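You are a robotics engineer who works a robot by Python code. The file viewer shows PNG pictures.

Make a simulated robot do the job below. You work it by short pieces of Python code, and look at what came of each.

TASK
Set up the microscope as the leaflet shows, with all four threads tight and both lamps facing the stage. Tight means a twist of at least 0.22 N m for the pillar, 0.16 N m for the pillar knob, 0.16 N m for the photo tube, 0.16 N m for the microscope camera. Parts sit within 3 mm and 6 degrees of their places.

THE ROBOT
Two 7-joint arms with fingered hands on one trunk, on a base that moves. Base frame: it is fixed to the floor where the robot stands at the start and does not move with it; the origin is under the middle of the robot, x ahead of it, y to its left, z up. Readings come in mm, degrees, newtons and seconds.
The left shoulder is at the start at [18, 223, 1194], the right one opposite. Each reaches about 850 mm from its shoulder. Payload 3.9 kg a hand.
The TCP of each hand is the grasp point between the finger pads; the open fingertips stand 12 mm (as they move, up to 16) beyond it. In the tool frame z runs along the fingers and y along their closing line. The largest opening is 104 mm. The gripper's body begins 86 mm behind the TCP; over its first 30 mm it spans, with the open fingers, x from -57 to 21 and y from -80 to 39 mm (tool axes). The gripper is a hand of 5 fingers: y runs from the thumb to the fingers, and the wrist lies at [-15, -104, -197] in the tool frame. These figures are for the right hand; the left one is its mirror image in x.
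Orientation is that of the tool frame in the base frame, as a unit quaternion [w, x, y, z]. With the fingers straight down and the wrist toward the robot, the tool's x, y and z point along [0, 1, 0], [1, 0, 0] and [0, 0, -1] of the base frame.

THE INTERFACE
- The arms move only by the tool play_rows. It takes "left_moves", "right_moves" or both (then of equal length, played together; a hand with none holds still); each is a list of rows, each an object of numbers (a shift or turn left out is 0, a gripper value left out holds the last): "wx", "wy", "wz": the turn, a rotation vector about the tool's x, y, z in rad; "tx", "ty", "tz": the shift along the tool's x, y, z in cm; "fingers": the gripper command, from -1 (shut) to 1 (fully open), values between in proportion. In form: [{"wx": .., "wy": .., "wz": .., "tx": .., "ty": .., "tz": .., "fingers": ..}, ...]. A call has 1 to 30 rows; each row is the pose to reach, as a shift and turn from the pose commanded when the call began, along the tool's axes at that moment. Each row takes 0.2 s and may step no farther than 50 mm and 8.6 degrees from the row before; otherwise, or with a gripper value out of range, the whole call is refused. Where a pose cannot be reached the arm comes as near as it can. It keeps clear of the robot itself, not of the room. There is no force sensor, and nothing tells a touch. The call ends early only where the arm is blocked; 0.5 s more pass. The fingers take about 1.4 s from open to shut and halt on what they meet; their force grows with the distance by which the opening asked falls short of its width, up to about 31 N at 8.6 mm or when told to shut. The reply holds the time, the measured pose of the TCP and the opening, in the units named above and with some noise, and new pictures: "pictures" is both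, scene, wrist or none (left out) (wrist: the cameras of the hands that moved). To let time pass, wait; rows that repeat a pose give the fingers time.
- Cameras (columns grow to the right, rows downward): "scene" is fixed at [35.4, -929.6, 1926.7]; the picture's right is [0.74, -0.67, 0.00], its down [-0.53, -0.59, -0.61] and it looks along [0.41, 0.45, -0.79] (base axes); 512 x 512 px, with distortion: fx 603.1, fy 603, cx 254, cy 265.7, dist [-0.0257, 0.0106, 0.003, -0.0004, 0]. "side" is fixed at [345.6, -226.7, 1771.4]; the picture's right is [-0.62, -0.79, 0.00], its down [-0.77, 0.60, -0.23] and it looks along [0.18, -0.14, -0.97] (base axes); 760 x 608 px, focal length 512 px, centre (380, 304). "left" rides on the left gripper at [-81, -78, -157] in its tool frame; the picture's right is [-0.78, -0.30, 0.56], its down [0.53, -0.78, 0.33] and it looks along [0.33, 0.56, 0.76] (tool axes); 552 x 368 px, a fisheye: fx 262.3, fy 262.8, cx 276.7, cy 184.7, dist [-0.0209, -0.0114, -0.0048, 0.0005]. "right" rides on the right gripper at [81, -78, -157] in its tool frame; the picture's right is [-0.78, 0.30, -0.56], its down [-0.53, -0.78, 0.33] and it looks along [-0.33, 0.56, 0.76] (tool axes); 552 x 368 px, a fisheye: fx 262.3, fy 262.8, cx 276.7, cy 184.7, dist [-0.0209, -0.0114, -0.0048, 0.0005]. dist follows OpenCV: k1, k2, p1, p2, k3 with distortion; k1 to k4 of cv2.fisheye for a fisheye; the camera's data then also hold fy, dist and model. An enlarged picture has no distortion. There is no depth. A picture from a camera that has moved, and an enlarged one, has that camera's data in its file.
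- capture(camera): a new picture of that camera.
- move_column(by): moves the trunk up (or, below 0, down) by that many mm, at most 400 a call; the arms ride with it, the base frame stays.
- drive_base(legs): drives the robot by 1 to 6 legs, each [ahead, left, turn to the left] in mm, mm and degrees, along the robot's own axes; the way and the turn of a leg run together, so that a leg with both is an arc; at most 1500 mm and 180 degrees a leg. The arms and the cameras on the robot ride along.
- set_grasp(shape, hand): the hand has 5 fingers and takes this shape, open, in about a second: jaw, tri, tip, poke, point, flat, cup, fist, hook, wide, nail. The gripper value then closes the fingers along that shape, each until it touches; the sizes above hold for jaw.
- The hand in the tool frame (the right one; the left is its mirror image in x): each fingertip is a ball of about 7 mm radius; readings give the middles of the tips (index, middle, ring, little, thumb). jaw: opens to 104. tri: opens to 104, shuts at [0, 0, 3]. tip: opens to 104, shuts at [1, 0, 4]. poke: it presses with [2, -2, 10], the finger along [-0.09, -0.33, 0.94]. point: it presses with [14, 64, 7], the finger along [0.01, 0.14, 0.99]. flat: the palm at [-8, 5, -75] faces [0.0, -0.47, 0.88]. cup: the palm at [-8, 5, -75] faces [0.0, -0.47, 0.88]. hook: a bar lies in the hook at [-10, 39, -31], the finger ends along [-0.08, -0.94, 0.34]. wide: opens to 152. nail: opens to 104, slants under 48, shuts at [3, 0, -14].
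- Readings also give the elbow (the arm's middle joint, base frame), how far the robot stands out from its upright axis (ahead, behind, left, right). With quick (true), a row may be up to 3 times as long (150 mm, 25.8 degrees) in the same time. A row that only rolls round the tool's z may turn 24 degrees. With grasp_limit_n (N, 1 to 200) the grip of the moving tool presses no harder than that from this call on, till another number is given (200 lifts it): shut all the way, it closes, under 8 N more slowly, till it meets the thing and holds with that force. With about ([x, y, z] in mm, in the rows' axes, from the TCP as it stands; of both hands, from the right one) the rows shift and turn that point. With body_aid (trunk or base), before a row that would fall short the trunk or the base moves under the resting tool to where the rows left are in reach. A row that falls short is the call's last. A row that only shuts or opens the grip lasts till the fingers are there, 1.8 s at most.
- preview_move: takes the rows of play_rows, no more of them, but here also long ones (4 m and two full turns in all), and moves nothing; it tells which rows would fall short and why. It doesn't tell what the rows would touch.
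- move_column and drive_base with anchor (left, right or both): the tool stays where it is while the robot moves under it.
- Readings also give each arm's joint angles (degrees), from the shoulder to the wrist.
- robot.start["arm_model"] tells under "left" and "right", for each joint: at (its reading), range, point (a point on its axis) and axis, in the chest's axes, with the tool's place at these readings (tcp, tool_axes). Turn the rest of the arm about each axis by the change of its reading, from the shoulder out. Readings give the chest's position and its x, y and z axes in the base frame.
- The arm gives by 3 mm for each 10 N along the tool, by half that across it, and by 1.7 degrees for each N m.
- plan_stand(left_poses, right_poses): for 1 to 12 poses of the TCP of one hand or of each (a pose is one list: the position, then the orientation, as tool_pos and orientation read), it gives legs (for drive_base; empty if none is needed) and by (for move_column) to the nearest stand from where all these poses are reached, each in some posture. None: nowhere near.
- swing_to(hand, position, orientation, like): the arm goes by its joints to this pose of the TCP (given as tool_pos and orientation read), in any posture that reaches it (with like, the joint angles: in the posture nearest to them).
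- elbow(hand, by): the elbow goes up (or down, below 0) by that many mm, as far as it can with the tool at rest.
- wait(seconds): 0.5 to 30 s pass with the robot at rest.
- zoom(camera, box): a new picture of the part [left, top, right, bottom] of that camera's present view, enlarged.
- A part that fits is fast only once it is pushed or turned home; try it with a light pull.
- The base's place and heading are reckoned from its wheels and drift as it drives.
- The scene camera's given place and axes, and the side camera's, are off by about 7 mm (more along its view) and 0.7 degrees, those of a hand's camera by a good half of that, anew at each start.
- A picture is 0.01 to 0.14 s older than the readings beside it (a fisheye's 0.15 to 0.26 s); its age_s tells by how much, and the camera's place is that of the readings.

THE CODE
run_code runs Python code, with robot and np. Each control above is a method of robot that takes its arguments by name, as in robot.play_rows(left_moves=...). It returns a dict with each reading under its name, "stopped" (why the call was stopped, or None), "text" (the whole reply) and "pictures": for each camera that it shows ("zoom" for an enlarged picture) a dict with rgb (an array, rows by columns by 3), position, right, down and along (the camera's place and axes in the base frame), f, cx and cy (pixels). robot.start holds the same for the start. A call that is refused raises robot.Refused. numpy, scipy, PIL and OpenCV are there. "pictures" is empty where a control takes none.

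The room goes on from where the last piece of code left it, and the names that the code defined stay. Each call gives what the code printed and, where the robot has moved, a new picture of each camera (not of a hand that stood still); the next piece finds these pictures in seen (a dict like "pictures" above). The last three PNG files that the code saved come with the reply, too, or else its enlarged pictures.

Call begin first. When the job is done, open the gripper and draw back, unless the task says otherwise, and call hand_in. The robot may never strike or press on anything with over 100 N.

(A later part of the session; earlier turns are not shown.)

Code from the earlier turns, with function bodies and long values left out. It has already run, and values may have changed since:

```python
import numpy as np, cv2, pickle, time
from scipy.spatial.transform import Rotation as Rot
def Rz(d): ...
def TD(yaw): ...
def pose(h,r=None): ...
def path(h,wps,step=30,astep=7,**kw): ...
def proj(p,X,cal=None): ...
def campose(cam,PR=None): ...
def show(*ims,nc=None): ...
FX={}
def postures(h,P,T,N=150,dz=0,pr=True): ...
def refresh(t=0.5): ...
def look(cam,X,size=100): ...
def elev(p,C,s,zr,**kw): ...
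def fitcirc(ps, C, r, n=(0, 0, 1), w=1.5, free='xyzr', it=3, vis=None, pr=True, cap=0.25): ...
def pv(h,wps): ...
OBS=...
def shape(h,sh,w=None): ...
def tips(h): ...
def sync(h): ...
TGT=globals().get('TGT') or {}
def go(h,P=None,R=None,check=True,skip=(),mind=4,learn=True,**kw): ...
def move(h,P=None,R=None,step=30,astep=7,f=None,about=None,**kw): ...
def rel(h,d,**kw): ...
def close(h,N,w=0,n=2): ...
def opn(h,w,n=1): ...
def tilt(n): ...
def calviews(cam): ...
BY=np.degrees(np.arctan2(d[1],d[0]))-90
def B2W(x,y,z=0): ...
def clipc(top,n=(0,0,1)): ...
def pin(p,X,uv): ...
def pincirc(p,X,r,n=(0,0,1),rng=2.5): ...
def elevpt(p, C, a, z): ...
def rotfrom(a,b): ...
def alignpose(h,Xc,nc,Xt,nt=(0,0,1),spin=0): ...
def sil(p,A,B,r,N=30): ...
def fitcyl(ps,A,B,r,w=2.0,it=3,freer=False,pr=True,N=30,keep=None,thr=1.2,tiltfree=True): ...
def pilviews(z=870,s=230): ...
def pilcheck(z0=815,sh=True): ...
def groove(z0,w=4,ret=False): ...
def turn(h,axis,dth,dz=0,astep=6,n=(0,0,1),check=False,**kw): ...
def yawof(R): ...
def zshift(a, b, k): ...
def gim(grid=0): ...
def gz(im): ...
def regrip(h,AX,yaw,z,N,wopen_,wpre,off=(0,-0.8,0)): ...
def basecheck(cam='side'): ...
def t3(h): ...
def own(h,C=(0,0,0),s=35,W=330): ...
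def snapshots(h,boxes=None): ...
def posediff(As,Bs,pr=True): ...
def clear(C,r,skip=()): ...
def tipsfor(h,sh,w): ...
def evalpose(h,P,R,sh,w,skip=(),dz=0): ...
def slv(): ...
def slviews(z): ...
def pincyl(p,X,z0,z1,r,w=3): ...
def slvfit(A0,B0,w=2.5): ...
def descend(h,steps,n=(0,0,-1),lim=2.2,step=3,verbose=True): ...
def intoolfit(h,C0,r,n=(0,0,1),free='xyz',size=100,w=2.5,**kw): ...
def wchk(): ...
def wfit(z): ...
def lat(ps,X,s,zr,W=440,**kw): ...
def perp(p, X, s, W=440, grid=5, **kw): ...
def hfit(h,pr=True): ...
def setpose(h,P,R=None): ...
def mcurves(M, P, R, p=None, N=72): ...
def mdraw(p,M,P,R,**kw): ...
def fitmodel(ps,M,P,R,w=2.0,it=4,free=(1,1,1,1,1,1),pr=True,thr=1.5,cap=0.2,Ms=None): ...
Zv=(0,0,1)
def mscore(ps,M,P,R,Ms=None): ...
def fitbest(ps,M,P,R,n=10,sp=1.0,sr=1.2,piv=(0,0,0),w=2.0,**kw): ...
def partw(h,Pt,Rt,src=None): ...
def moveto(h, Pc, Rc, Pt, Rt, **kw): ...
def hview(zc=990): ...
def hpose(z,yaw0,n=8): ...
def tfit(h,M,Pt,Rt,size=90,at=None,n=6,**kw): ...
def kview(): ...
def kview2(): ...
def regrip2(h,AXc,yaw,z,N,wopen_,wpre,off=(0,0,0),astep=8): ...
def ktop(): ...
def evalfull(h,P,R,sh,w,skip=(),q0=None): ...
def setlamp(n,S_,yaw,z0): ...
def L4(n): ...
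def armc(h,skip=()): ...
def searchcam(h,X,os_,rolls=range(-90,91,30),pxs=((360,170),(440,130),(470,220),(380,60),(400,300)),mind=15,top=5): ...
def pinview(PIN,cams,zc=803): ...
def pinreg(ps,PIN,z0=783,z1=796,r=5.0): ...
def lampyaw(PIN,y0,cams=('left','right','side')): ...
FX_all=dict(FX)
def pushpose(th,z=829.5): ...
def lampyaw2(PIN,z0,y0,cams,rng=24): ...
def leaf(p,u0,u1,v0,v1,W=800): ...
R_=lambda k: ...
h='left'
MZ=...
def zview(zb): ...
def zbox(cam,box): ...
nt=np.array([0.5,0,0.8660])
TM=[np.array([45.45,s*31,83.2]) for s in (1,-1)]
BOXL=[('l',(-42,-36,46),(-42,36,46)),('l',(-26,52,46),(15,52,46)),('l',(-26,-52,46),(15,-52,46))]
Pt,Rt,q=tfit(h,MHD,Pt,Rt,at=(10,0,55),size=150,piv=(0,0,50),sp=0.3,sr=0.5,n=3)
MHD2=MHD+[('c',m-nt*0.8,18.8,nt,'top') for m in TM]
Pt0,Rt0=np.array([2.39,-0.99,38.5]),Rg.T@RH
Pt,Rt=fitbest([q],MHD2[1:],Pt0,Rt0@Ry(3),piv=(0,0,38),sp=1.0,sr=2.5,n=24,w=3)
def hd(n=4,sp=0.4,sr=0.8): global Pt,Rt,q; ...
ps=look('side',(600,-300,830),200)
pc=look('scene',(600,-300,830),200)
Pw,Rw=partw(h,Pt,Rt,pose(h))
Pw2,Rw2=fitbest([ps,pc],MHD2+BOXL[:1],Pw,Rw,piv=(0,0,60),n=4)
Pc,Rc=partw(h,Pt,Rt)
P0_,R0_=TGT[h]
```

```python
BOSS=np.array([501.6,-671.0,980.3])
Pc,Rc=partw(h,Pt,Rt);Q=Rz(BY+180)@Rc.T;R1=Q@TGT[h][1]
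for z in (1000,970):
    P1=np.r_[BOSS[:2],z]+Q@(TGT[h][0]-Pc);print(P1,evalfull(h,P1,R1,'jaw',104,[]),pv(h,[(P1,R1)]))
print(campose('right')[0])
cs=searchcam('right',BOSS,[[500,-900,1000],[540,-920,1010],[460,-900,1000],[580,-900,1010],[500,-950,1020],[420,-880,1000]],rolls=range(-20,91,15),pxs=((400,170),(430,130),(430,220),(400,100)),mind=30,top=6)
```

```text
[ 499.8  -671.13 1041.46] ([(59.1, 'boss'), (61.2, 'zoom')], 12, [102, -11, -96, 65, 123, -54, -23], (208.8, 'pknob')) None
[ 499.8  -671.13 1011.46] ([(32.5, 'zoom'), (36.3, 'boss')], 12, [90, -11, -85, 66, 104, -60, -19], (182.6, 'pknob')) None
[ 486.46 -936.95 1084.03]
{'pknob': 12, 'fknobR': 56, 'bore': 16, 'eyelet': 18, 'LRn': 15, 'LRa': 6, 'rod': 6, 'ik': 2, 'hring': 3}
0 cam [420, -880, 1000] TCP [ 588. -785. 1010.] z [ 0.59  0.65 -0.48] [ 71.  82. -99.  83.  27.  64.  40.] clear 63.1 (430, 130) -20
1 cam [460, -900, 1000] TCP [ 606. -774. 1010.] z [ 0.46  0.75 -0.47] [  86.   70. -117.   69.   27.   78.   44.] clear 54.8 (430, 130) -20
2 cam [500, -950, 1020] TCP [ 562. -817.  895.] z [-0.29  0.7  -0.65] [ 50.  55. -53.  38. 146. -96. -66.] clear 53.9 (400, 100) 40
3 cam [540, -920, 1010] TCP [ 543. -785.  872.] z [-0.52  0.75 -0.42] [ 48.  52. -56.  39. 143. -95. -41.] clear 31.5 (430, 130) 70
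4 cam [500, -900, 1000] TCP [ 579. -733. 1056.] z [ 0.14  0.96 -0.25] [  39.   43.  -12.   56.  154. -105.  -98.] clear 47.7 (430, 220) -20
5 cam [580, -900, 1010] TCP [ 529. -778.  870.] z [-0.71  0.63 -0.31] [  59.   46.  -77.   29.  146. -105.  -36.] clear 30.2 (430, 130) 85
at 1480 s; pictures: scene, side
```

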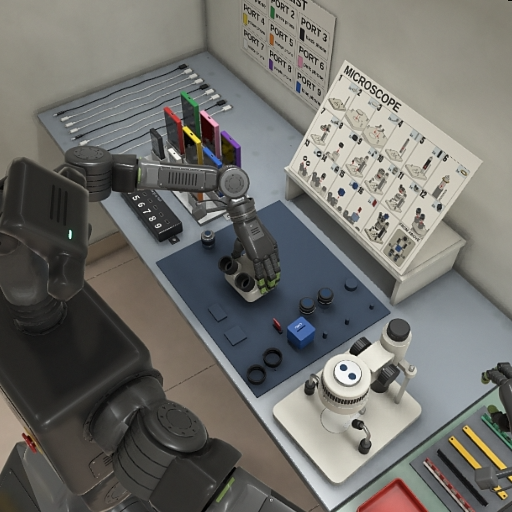

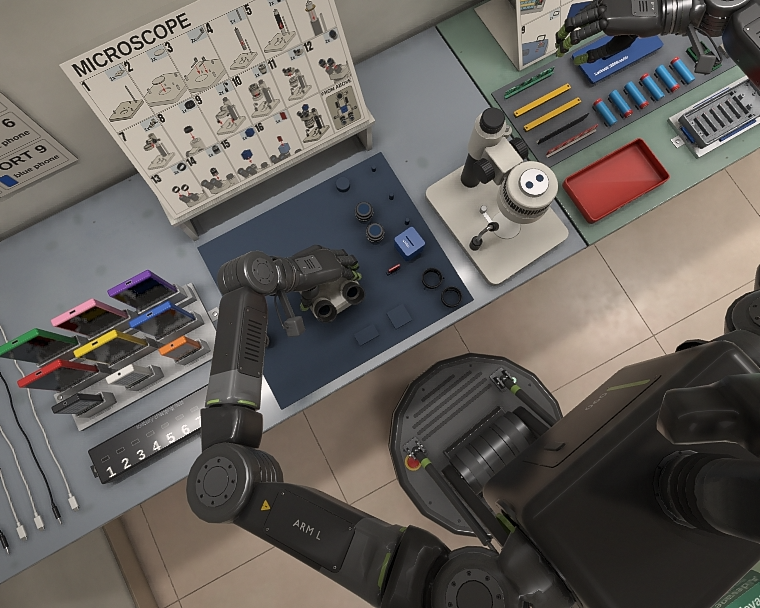

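```python
go('right',cs[2][0]+[10,-20,40],cs[2][1]);go('right',*cs[2]);OBSR2=cs[2]
pr0=look('right',BOSS+[0,0,5],130)
move(h,(575,-340,960),R1,step=9)
move(h,(550,-420,1045),R1,step=9)
hd()
Pc,Rc=partw(h,Pt,Rt)
moveto(h,Pc,Rc,np.r_[BOSS[:2],1000],Rz(BY+180),step=9,astep=2)
hd()
pr=look('right',BOSS+[0,0,30],150);pc=look('scene',BOSS+[0,0,50],190);ps=look('side',BOSS+[0,0,50],190)
show(elev(pr,BOSS,60,(950,1060),grid=5,W=800,gamma=0.7),pc)
```

```text
right P [ 572.2 -837.2  934.4] err [-0.24 -0.37 -0.46] rot [ 0.17 -0.05  0.2 ] w 35.8 q [  57   56  -56   35  146 -100  -64]
right P [ 561.6 -815.9  896.1] err [-0.84  0.93  1.24] rot [ 0.13 -0.21 -0.1 ] w 35.8 q [ 49  55 -51  40 145 -96 -66]
left P [ 575.7 -338.8  958.3] err [ 0.7  1.2 -1.7] rot [-0.09 -0.11  0.15] w 102.3 q [ 79  36 -77  88 111 -72 -46]
left P [ 550.2 -420.1 1046.2] err [ 0.2 -0.1  1.2] rot [-0.2   0.    0.15] w 102.5 q [ 89  28 -77  91 112 -72 -31]
scores [1322, 1321, 1321, 1321]
model [ 7.17 -0.74 41.07] tilt [ 7.27 -0.8 ] yaw 179.75 med 0.09 N 401 in 347
  rel [-0.84  7.23  0.32] grip point [ 0.38 -0.21  3.63]
left P [ 499.8 -671.5 1043.5] err [ 0.12 -0.48  1.85] rot [ 0.04 -0.41 -0.02] w 101.6 q [ 94 -11 -84  66 108 -62 -19]
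scores [1355, 1140, 1135, 1059]
model [ 8.82 -1.71 41.59] tilt [ 9.68 -1.24] yaw 179.52 med 0.10 N 411 in 342
  rel [-1.24  9.65  0.6 ] grip point [ 0.47 -0.88  4.48]
at 1499 s; pictures: scene, right, left, side, v178.png
```

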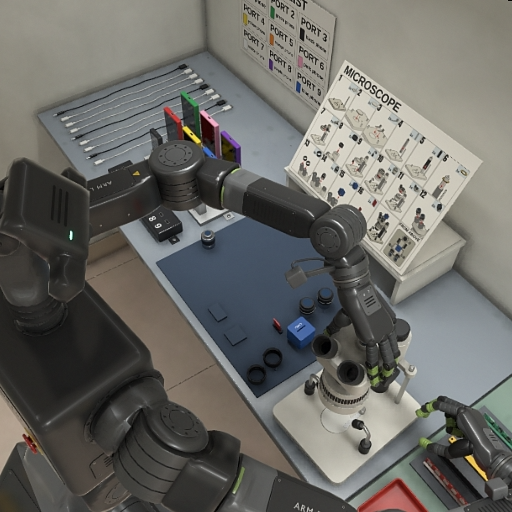

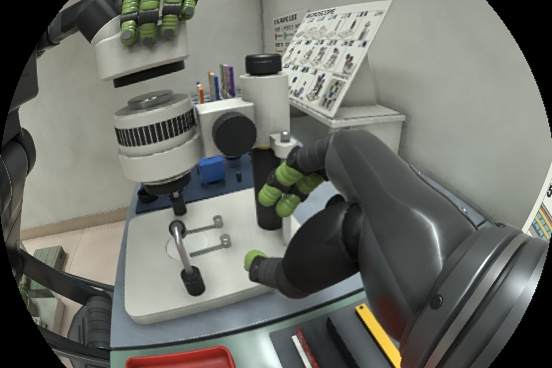

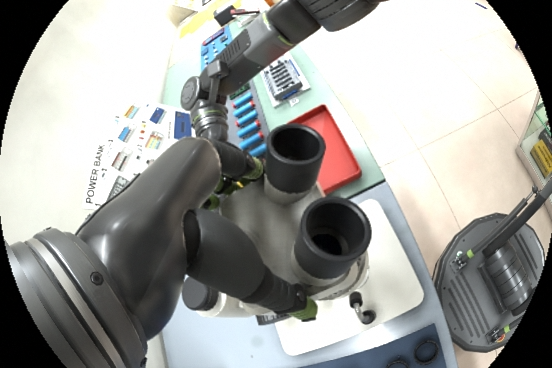

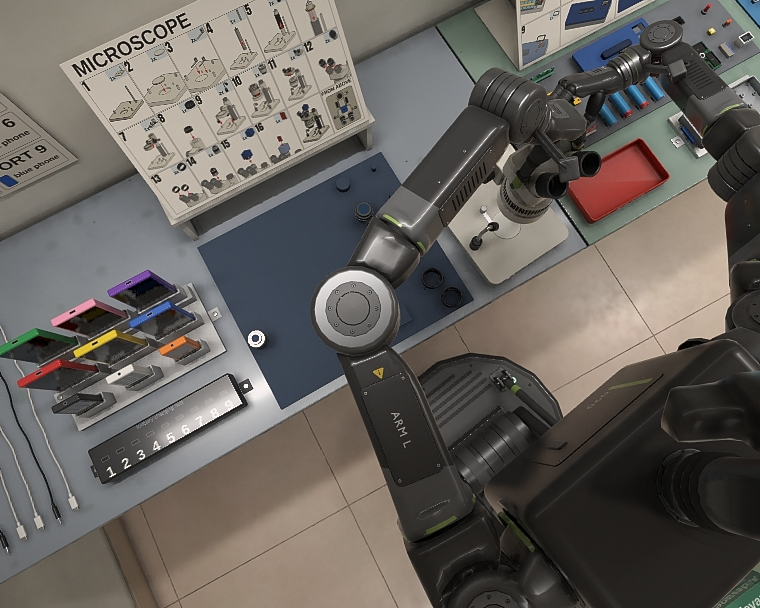

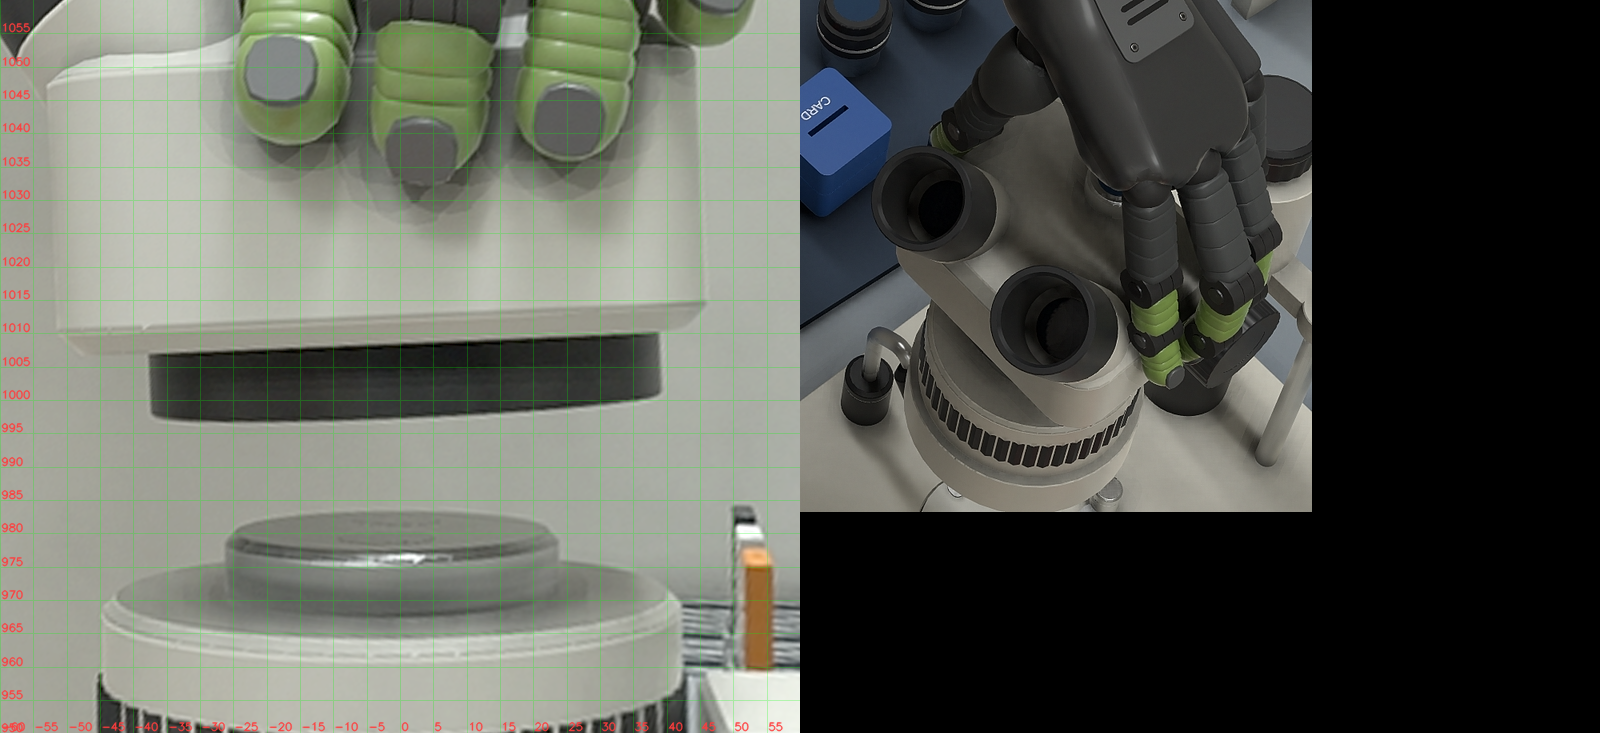

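```python
MSK=[('s',(0,0,1),(0,0,9),38),('c',(0,0,0),38,Zv,'front')]
def hworld(Pw,Rw,n=3):
    pr=look('right',BOSS+[0,0,20],130);pc=look('scene',BOSS+[0,0,50],190);ps=look('side',BOSS+[0,0,50],190)
    P_,_=fitmodel([pr],MZ[1:2]+[('s',(0,0,95),(0,0,101),24.8)],np.r_[BOSS[:2],877],np.eye(3),free=(1,0,1,0,0,0),w=2.5,pr=False);pin(pr,np.r_[BOSS[:2],877+100],proj(pr,P_+[0,0,100]))
    Pw,Rw=fitbest([ps,pc,pr],None,Pw,Rw,piv=(0,0,60),n=n,Ms=[MHD2[1:],MHD2[1:],MSK+MHD2[3:5]],sp=0.7,sr=0.7)
    return Pw,Rw,pr,pc,ps
Pw,Rw=partw(h,Pt,Rt,pose(h));print(Pw,tilt(Rw[:,2]))
Pw,Rw,pr,pc,ps=hworld(Pw,Rw)
if np.linalg.norm(Pw[:2]-BOSS[:2])<5:
    moveto(h,Pw,Rw,np.r_[BOSS[:2],984],Rz(BY+180),step=4,astep=1)
    Pw,Rw,pr,pc,ps=hworld(np.r_[BOSS[:2],984],Rz(BY+180));tips(h)
show(elev(pr,BOSS,60,(950,1060),grid=5,W=700,gamma=0.7),mdraw(ps,MHD2,Pw,Rw))
```

```text
[ 503.57 -670.71 1001.03] [-2.84 -0.29]
scores [2618, 2618, 2618]
model [ 503.7  -671.08  999.41] tilt [-2.49  0.02] yaw 176.00 med 0.17 N 824 in 567
left P [ 498.5 -671.9 1025.6] err [-0.92 -0.94 -0.78] rot [ 0.13 -0.49  0.25] w 101.5 q [ 92 -11 -85  65 110 -62 -20]
scores [2729, 2696, 2672]
model [ 500.91 -671.54  983.26] tilt [-0.01  0.  ] yaw 175.79 med 0.20 N 869 in 525
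left width 101.5 tips [[-6.3, 58.1, 3.6], [10.3, 56.2, 3.9], [27.8, 57.8, 0.3], [41.6, 49.2, -15.1], [-0.6, -58.9, 2.4]]
at 1501 s; pictures: scene, left, side, v179.png
```

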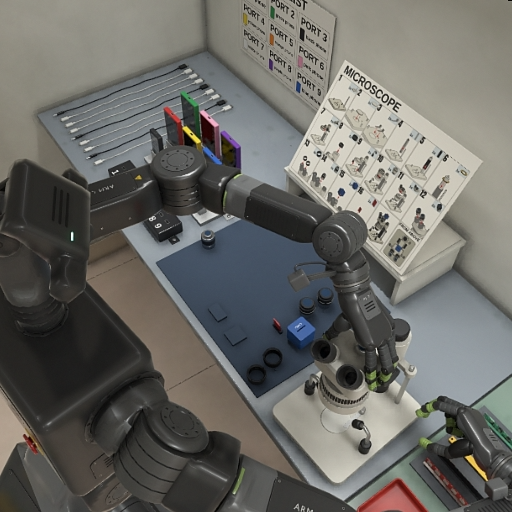

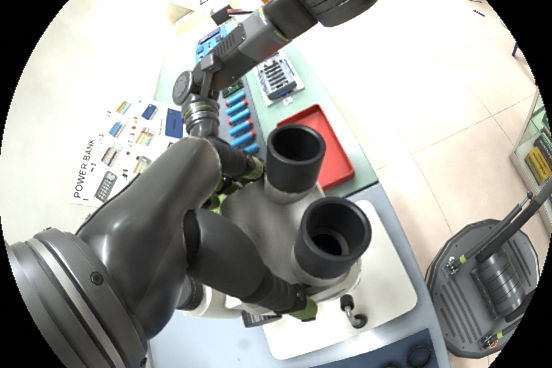

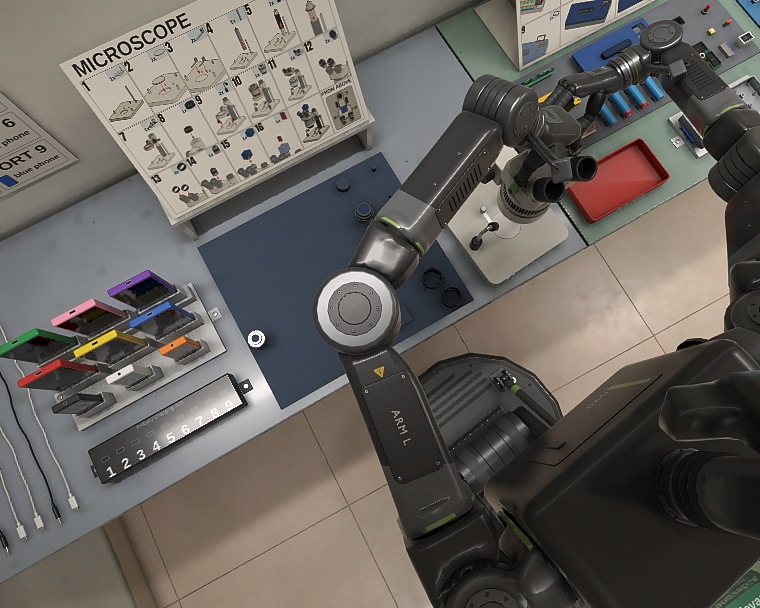

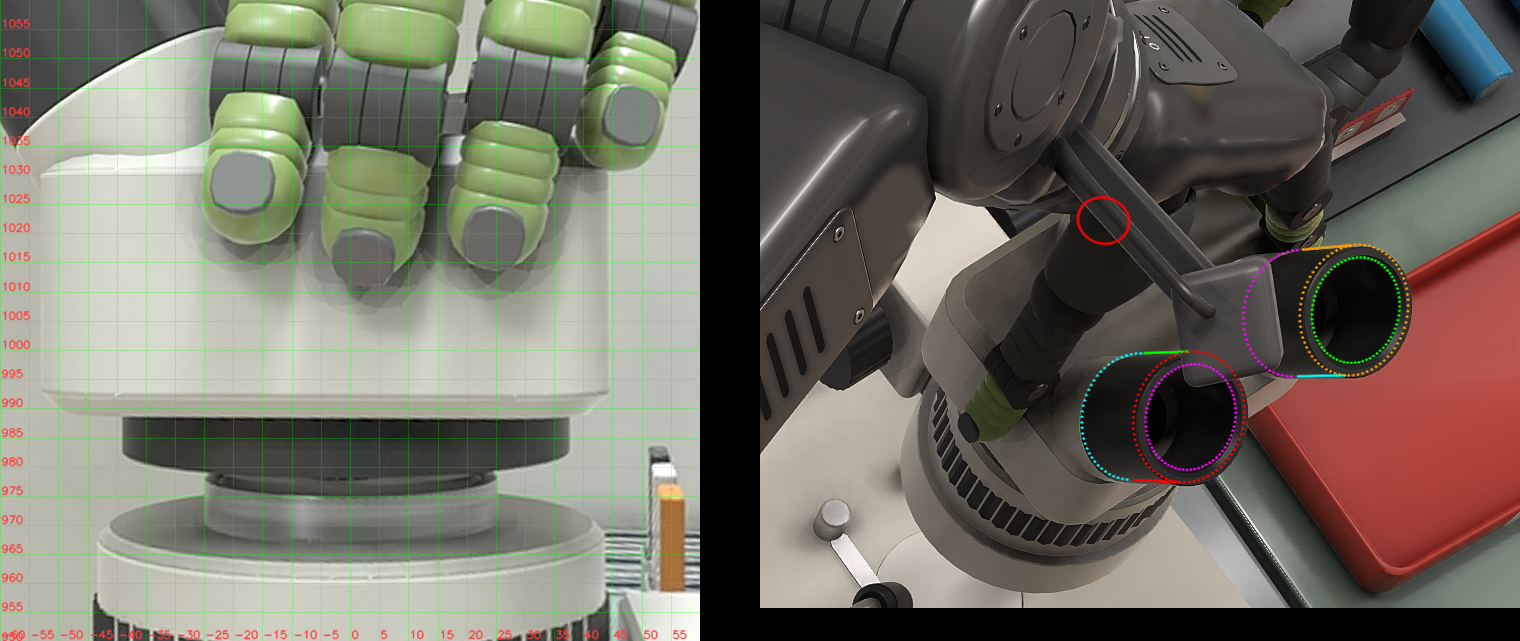

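```python
rel(h,(0.75,0.45,0),verbose=False)
ok=descend(h,[3,2.5,2.5,2.5,2,1.5,1.5],step=3,lim=2.6)
Pw,Rw,pr,pc,ps=hworld(np.r_[BOSS[:2],971],Rz(BY+180),n=5);tips(h)
show(elev(pr,BOSS,60,(950,1060),grid=5,W=700,gamma=0.7),mdraw(ps,MHD2,Pw,Rw))
```

```text
z 1023.1 lag -0.3 side [0.3 0.2 0. ] rot [ 0.1 -0.4  0.2] w 101.5
z 1022.5 lag 1.6 side [ 0.8 -1.6  0. ] rot [ 0.1 -0.5  0.2] w 101.5
z 1017.9 lag -0.5 side [-1.3 -2.   0. ] rot [ 0.1 -0.4  0.2] w 101.5
z 1014.0 lag -1.9 side [ 0.1 -0.4  0. ] rot [ 0.1 -0.4  0.2] w 101.6
z 1015.7 lag 1.8 side [0.4 0.2 0. ] rot [ 0.2 -0.4  0.1] w 102.2
z 1015.6 lag 3.2 side [ 0.5 -0.2  0. ] rot [ 0.3 -0.3 -0. ] w 102.4
contact
scores [2710, 2689, 2687, 2681, 2680]
model [ 502.08 -669.7   970.6 ] tilt [-0.08 -0.64] yaw 176.08 med 0.17 N 875 in 573
left width 102.4 tips [[-6.3, 58.1, 3.6], [10.9, 55.9, 5.1], [27.7, 56.0, 0.7], [41.6, 49.2, -15.1], [-0.1, -58.8, 1.6]]
at 1505 s; pictures: scene, left, side, v180.png
```

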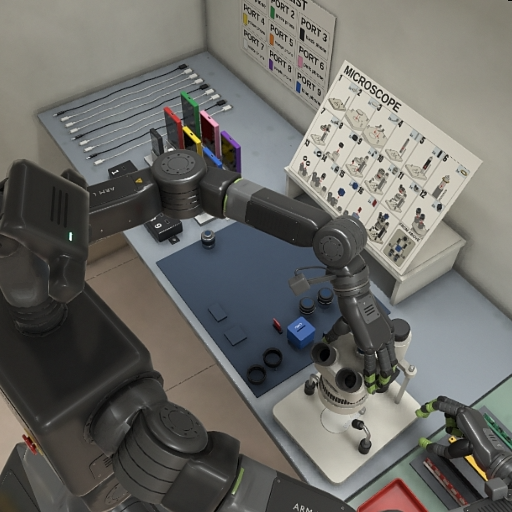

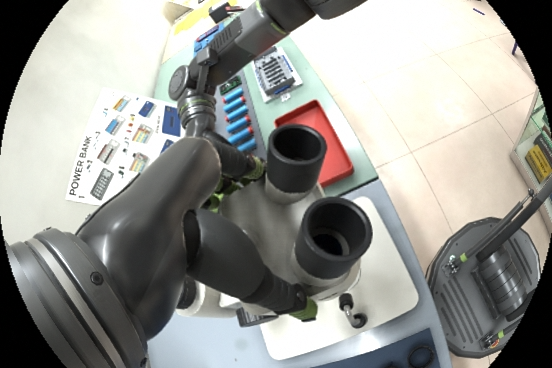

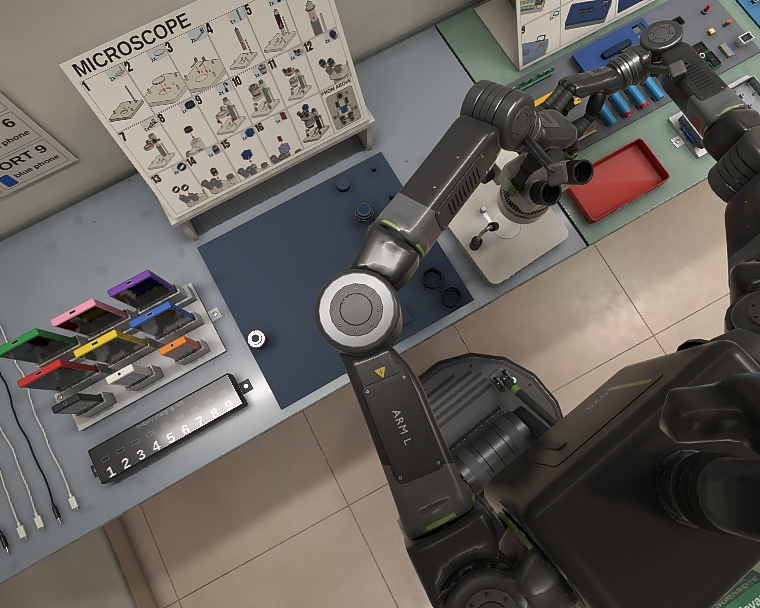

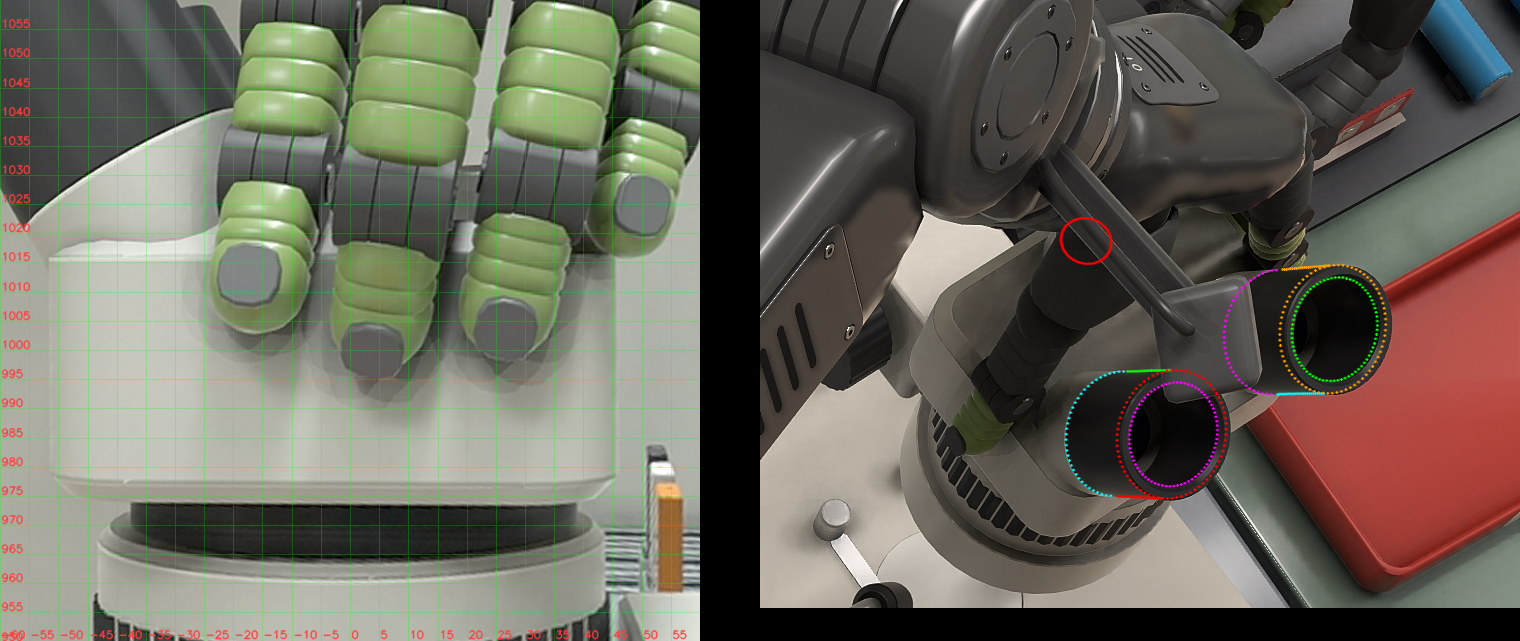

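```python
rel(h,(0,0,2),verbose=False);opn(h,132)
rel(h,(4,0,30),step=7);rel(h,(0,0,50),step=12)
OBS['head']=(BOSS[0],BOSS[1],62,970,1023);OBS.pop('boss')
for i,m in enumerate(TM):
    c=BOSS*[1,1,0]+Rz(BY+180)@(m-nt*10)*[1,1,0];OBS['tube%d'%i]=(c[0],c[1],26,1015,1064)
c=BOSS*[1,1,0]+Rz(BY)@[26,0,0];OBS['port']=(c[0],c[1],12,1020,1031)
sync(h);go(h,(560,-400,1090),TD(-50));shape(h,'tri',50)
pc=look('scene',BOSS+[0,0,50],170);ps=look('side',BOSS+[0,0,50],170);pl=look('left',BOSS+[0,0,50],170);pr=look('right',BOSS+[0,0,50],170)
HW,HWR=fitbest([ps,pc],MHD2+BOXL[:1],np.r_[BOSS[:2],970.5],Rz(BY+180),piv=(0,0,60),n=5,sp=0.5,sr=0.5)
show(mdraw(ps,MHD2+BOXL,HW,HWR),mdraw(pc,MHD2+BOXL,HW,HWR));show(mdraw(pl,MHD2+BOXL,HW,HWR),mdraw(pr,MHD2+BOXL,HW,HWR))
```

```text
left width 131.2 tips [[-5.9, 71.9, -6.0], [11.6, 72.7, -3.8], [29.1, 74.1, -8.7], [43.5, 68.4, -28.4], [0.1, -73.1, -5.5]]
left P [ 506.3 -672.3 1044.7] err [ 2.13 -1.79  0.32] rot [ 0.01  0.08 -0.09] w 131.7 q [ 94 -12 -84  62 112 -64 -22]
left P [ 503.1 -669.8 1094.7] err [-1.07  0.71  0.32] rot [ 0.01  0.08 -0.09] w 131.7 q [101 -12 -83  60 118 -66 -21]
left P [ 560.9 -400.5 1090.5] err [ 0.9 -0.5  0.5] rot [ 0.01 -0.36 -0.01] w 131.7 q [ 115   34 -101  110   92  -53   30]
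left width 49.0 tips [[-9.4, 31.5, 4.3], [8.9, 32.6, 4.0], [25.9, -7.4, -54.2], [36.7, -8.6, -60.9], [-0.1, -32.7, 2.8]]
scores [3159, 3146, 3145, 3132, 3121]
model [ 502.31 -670.82  970.79] tilt [-0.12 -0.15] yaw 175.65 med 0.22 N 966 in 540
at 1516 s; pictures: scene, left, side, v181.png, v182.png
```

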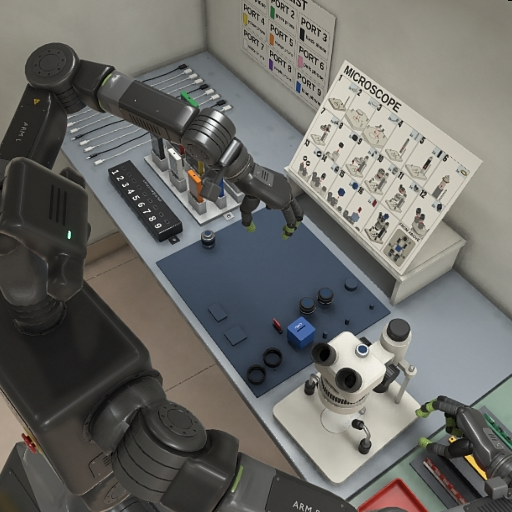

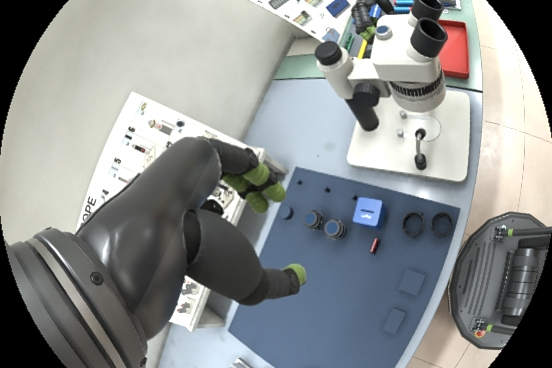

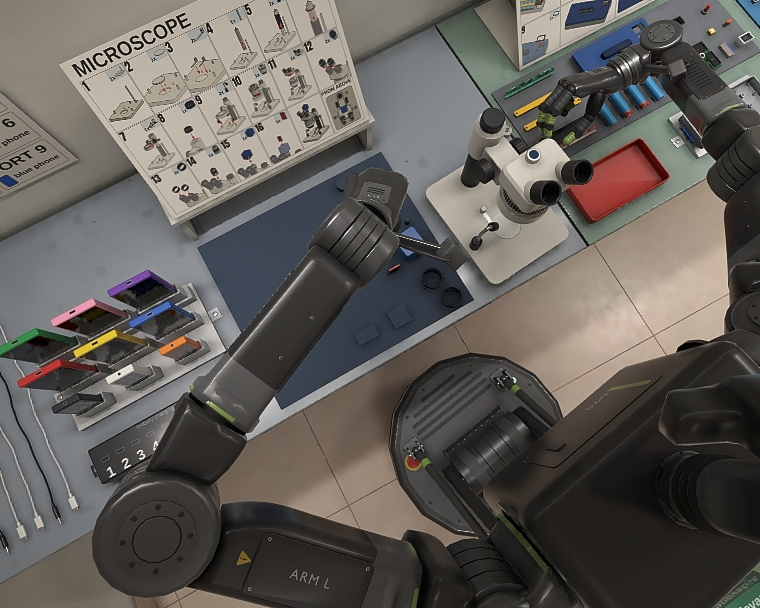

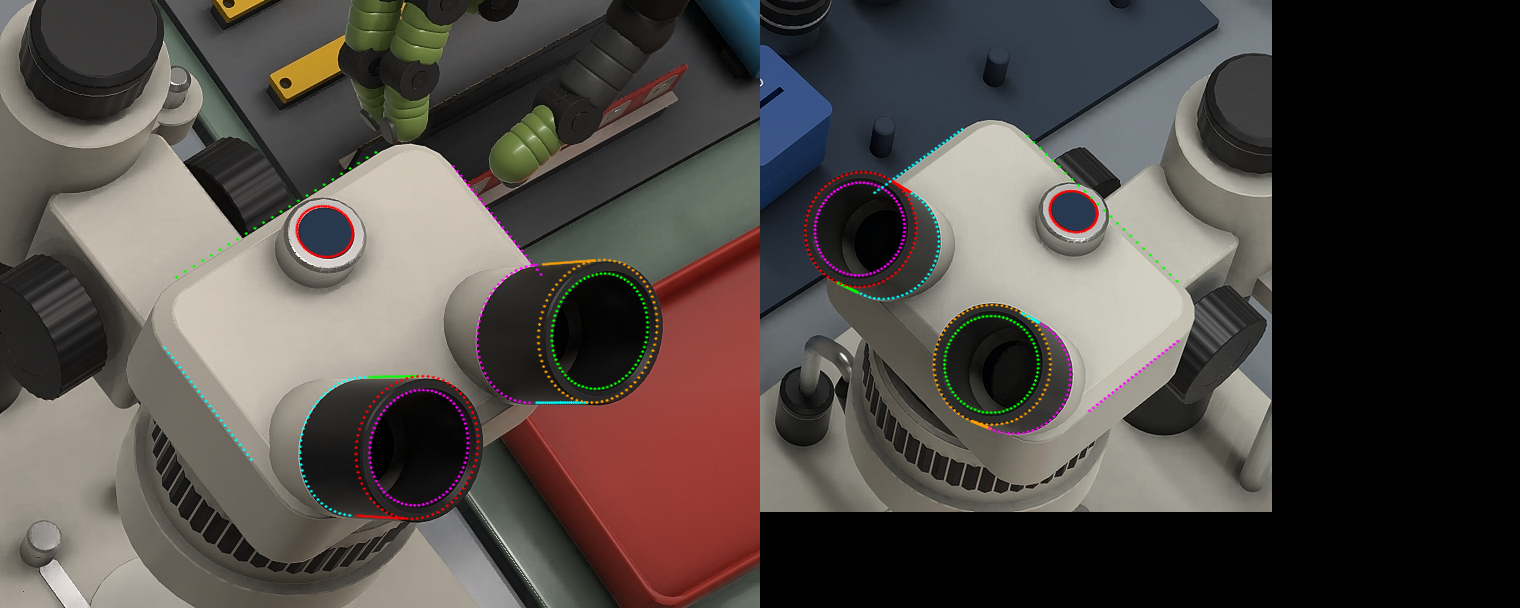

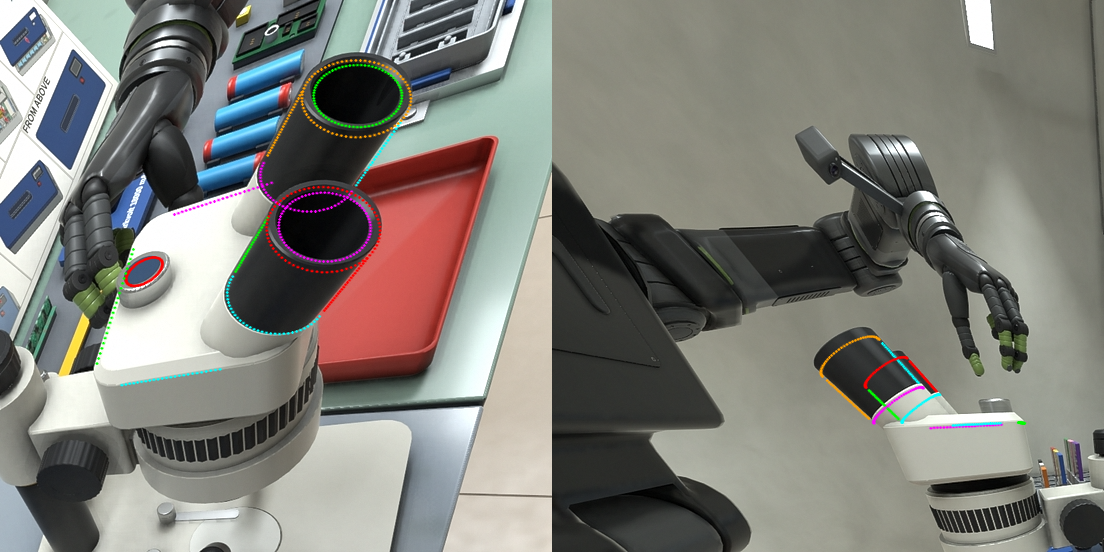

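```python
NT=HWR@nt;TW=[HW+HWR@m for m in TM];print(NT,TW)
QT=rotfrom([0,0,1],NT)
def best(h,P,R,N=40):
    o=postures(h,P,R,N=N,pr=False)
    o=[a for a in o if a[0][0]>20 and a[0][1]<110]
    return [(np.round(q).astype(int).tolist(),round(m),np.round(e).astype(int).tolist()) for q,m,e in o[:1]]
for hh,sp_ in (('right',(30,50,70,90,110,130,150)),('left',(-30,-50,-70,-90,-110,-130))):
    for i in (0,1):
        for s_ in sp_:print(hh,i,s_,best(hh,TW[i]+NT*35,QT@TD(s_)))
```

```text
[-0.5   0.04  0.87] [array([ 454.47, -698.5 , 1053.81]), array([ 459.18, -636.68, 1053.99])]
right 0 30 []
right 0 50 []
right 0 70 [([137, 107, -113, 142, 102, -59, -40], 17, [92, -959, 1131])]
right 0 90 [([137, 99, -114, 137, 112, -66, -60], 22, [123, -966, 1161])]
right 0 110 [([133, 91, -110, 132, 118, -73, -76], 27, [156, -967, 1196])]
right 0 130 [([126, 83, -103, 129, 120, -82, -89], 30, [193, -962, 1221])]
right 0 150 [([137, 74, -116, 127, -58, 87, 78], 28, [221, -950, 1260])]
right 1 30 []
right 1 50 []
right 1 70 []
right 1 90 [([132, 87, -112, 142, 106, -56, -45], 17, [171, -966, 1207])]
right 1 110 [([124, 80, -102, 136, 114, -65, -63], 23, [206, -959, 1227])]
right 1 130 [([121, 73, -99, 132, 119, -74, -78], 27, [244, -946, 1246])]
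right 1 150 [([124, 65, -102, 129, 121, -82, -91], 30, [276, -927, 1272])]
left 0 -30 []
left 0 -50 [([104, -22, -90, 100, 39, -85, 71], 1, [430, -334, 1256])]
left 0 -70 [([108, -17, -90, 100, 48, -70, 51], 6, [436, -309, 1276])]
left 0 -90 [([107, -15, -89, 96, 62, -60, 24], 8, [441, -296, 1275])]
left 0 -110 [([110, -15, -89, 89, 82, -55, -7], 8, [436, -299, 1288])]
left 0 -130 [([111, -19, -89, 79, 100, -60, -38], 4, [428, -317, 1291])]
left 1 -30 [([103, -18, -91, 110, 36, -102, 91], 5, [440, -315, 1251])]
left 1 -50 [([102, -12, -89, 113, 38, -89, 71], 11, [452, -281, 1249])]
left 1 -70 [([109, -7, -91, 113, 48, -70, 54], 16, [450, -253, 1285])]
left 1 -90 [([111, -4, -91, 109, 63, -57, 28], 19, [448, -238, 1298])]
left 1 -110 [([111, -4, -90, 102, 82, -54, -5], 19, [448, -239, 1297])]
left 1 -130 [([111, -8, -89, 93, -81, 60, 145], 15, [445, -256, 1297])]
at 1516 s; pictures: none, as the robot has not moved
```

```python
import inspect
print(list(OBS.keys()))
print(FX_all.keys() if 'FX_all' in globals() else None)
p=robot.capture(camera='side'); 
ps=p['pictures']['side']
from PIL import Image
Image.fromarray(ps['rgb']).save('side.png')
p=robot.capture(camera='scene'); Image.fromarray(p['pictures']['scene']['rgb']).save('scene.png')
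```

```text
['rod', 'ptube', 'eye1', 'eye2', 'cam', 'card', 'cup1', 'cup2', 'phones1', 'phones2', 'phones3', 'base', 'clipR', 'clipL', 'pillar', 'sleeve', 'washer', 'bore', 'hbody', 'hring', 'eyelet', 'pknob', 'fknobL', 'fknobR', 'LR', 'LRn', 'LRa', 'LRh', 'tray', 'LL', 'LLn', 'LLa', 'LLh', 'zoom', 'head', 'tube0', 'tube1', 'port']
dict_keys(['lampL', 'lampR', 'recess', 'eye1', 'eye2', 'z1', 'z2', 'port', 'ptube'])
at 1516 s; pictures: side.png, scene.png
```

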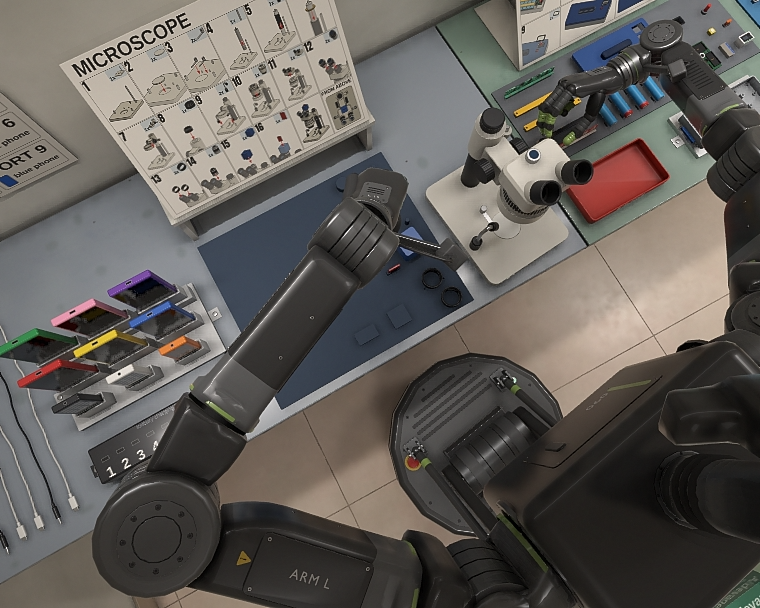

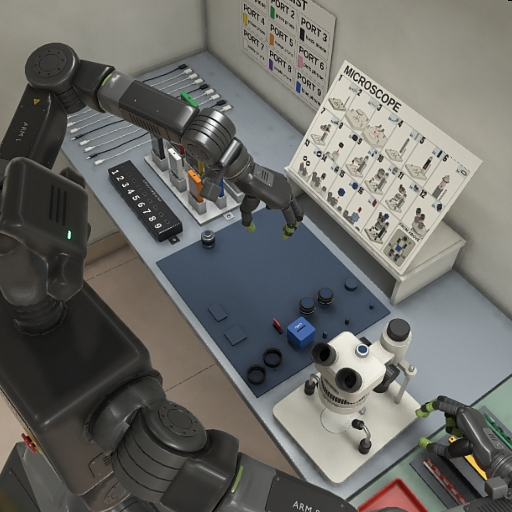

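```python
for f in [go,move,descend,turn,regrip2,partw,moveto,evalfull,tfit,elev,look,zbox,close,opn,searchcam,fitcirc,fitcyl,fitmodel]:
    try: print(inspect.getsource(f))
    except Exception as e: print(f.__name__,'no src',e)
a=zbox('side',[150,150,290,225]); b=zbox('side',[280,40,375,150])
Image.fromarray(a['rgb']).save('a.png'); Image.fromarray(b['rgb']).save('b.png')
```

```text
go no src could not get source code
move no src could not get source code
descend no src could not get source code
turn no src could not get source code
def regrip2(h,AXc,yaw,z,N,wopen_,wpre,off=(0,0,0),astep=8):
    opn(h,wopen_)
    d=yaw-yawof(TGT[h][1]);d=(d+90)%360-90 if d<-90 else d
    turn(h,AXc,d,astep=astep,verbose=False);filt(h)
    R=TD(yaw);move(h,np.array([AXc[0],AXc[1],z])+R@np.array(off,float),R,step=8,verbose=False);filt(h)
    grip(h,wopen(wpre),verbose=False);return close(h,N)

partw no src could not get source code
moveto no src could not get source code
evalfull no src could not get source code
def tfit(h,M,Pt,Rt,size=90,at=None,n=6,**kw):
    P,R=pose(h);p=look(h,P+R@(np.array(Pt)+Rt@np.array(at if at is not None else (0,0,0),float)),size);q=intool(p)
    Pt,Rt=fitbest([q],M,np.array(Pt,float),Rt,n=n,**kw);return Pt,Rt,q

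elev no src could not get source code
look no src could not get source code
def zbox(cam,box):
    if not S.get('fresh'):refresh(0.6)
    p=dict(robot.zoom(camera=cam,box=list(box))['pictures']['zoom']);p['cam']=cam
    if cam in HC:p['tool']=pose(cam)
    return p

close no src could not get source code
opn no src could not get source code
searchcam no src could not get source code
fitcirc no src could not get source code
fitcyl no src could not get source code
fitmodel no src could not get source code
at 1516 s; pictures: a.png, b.png
```

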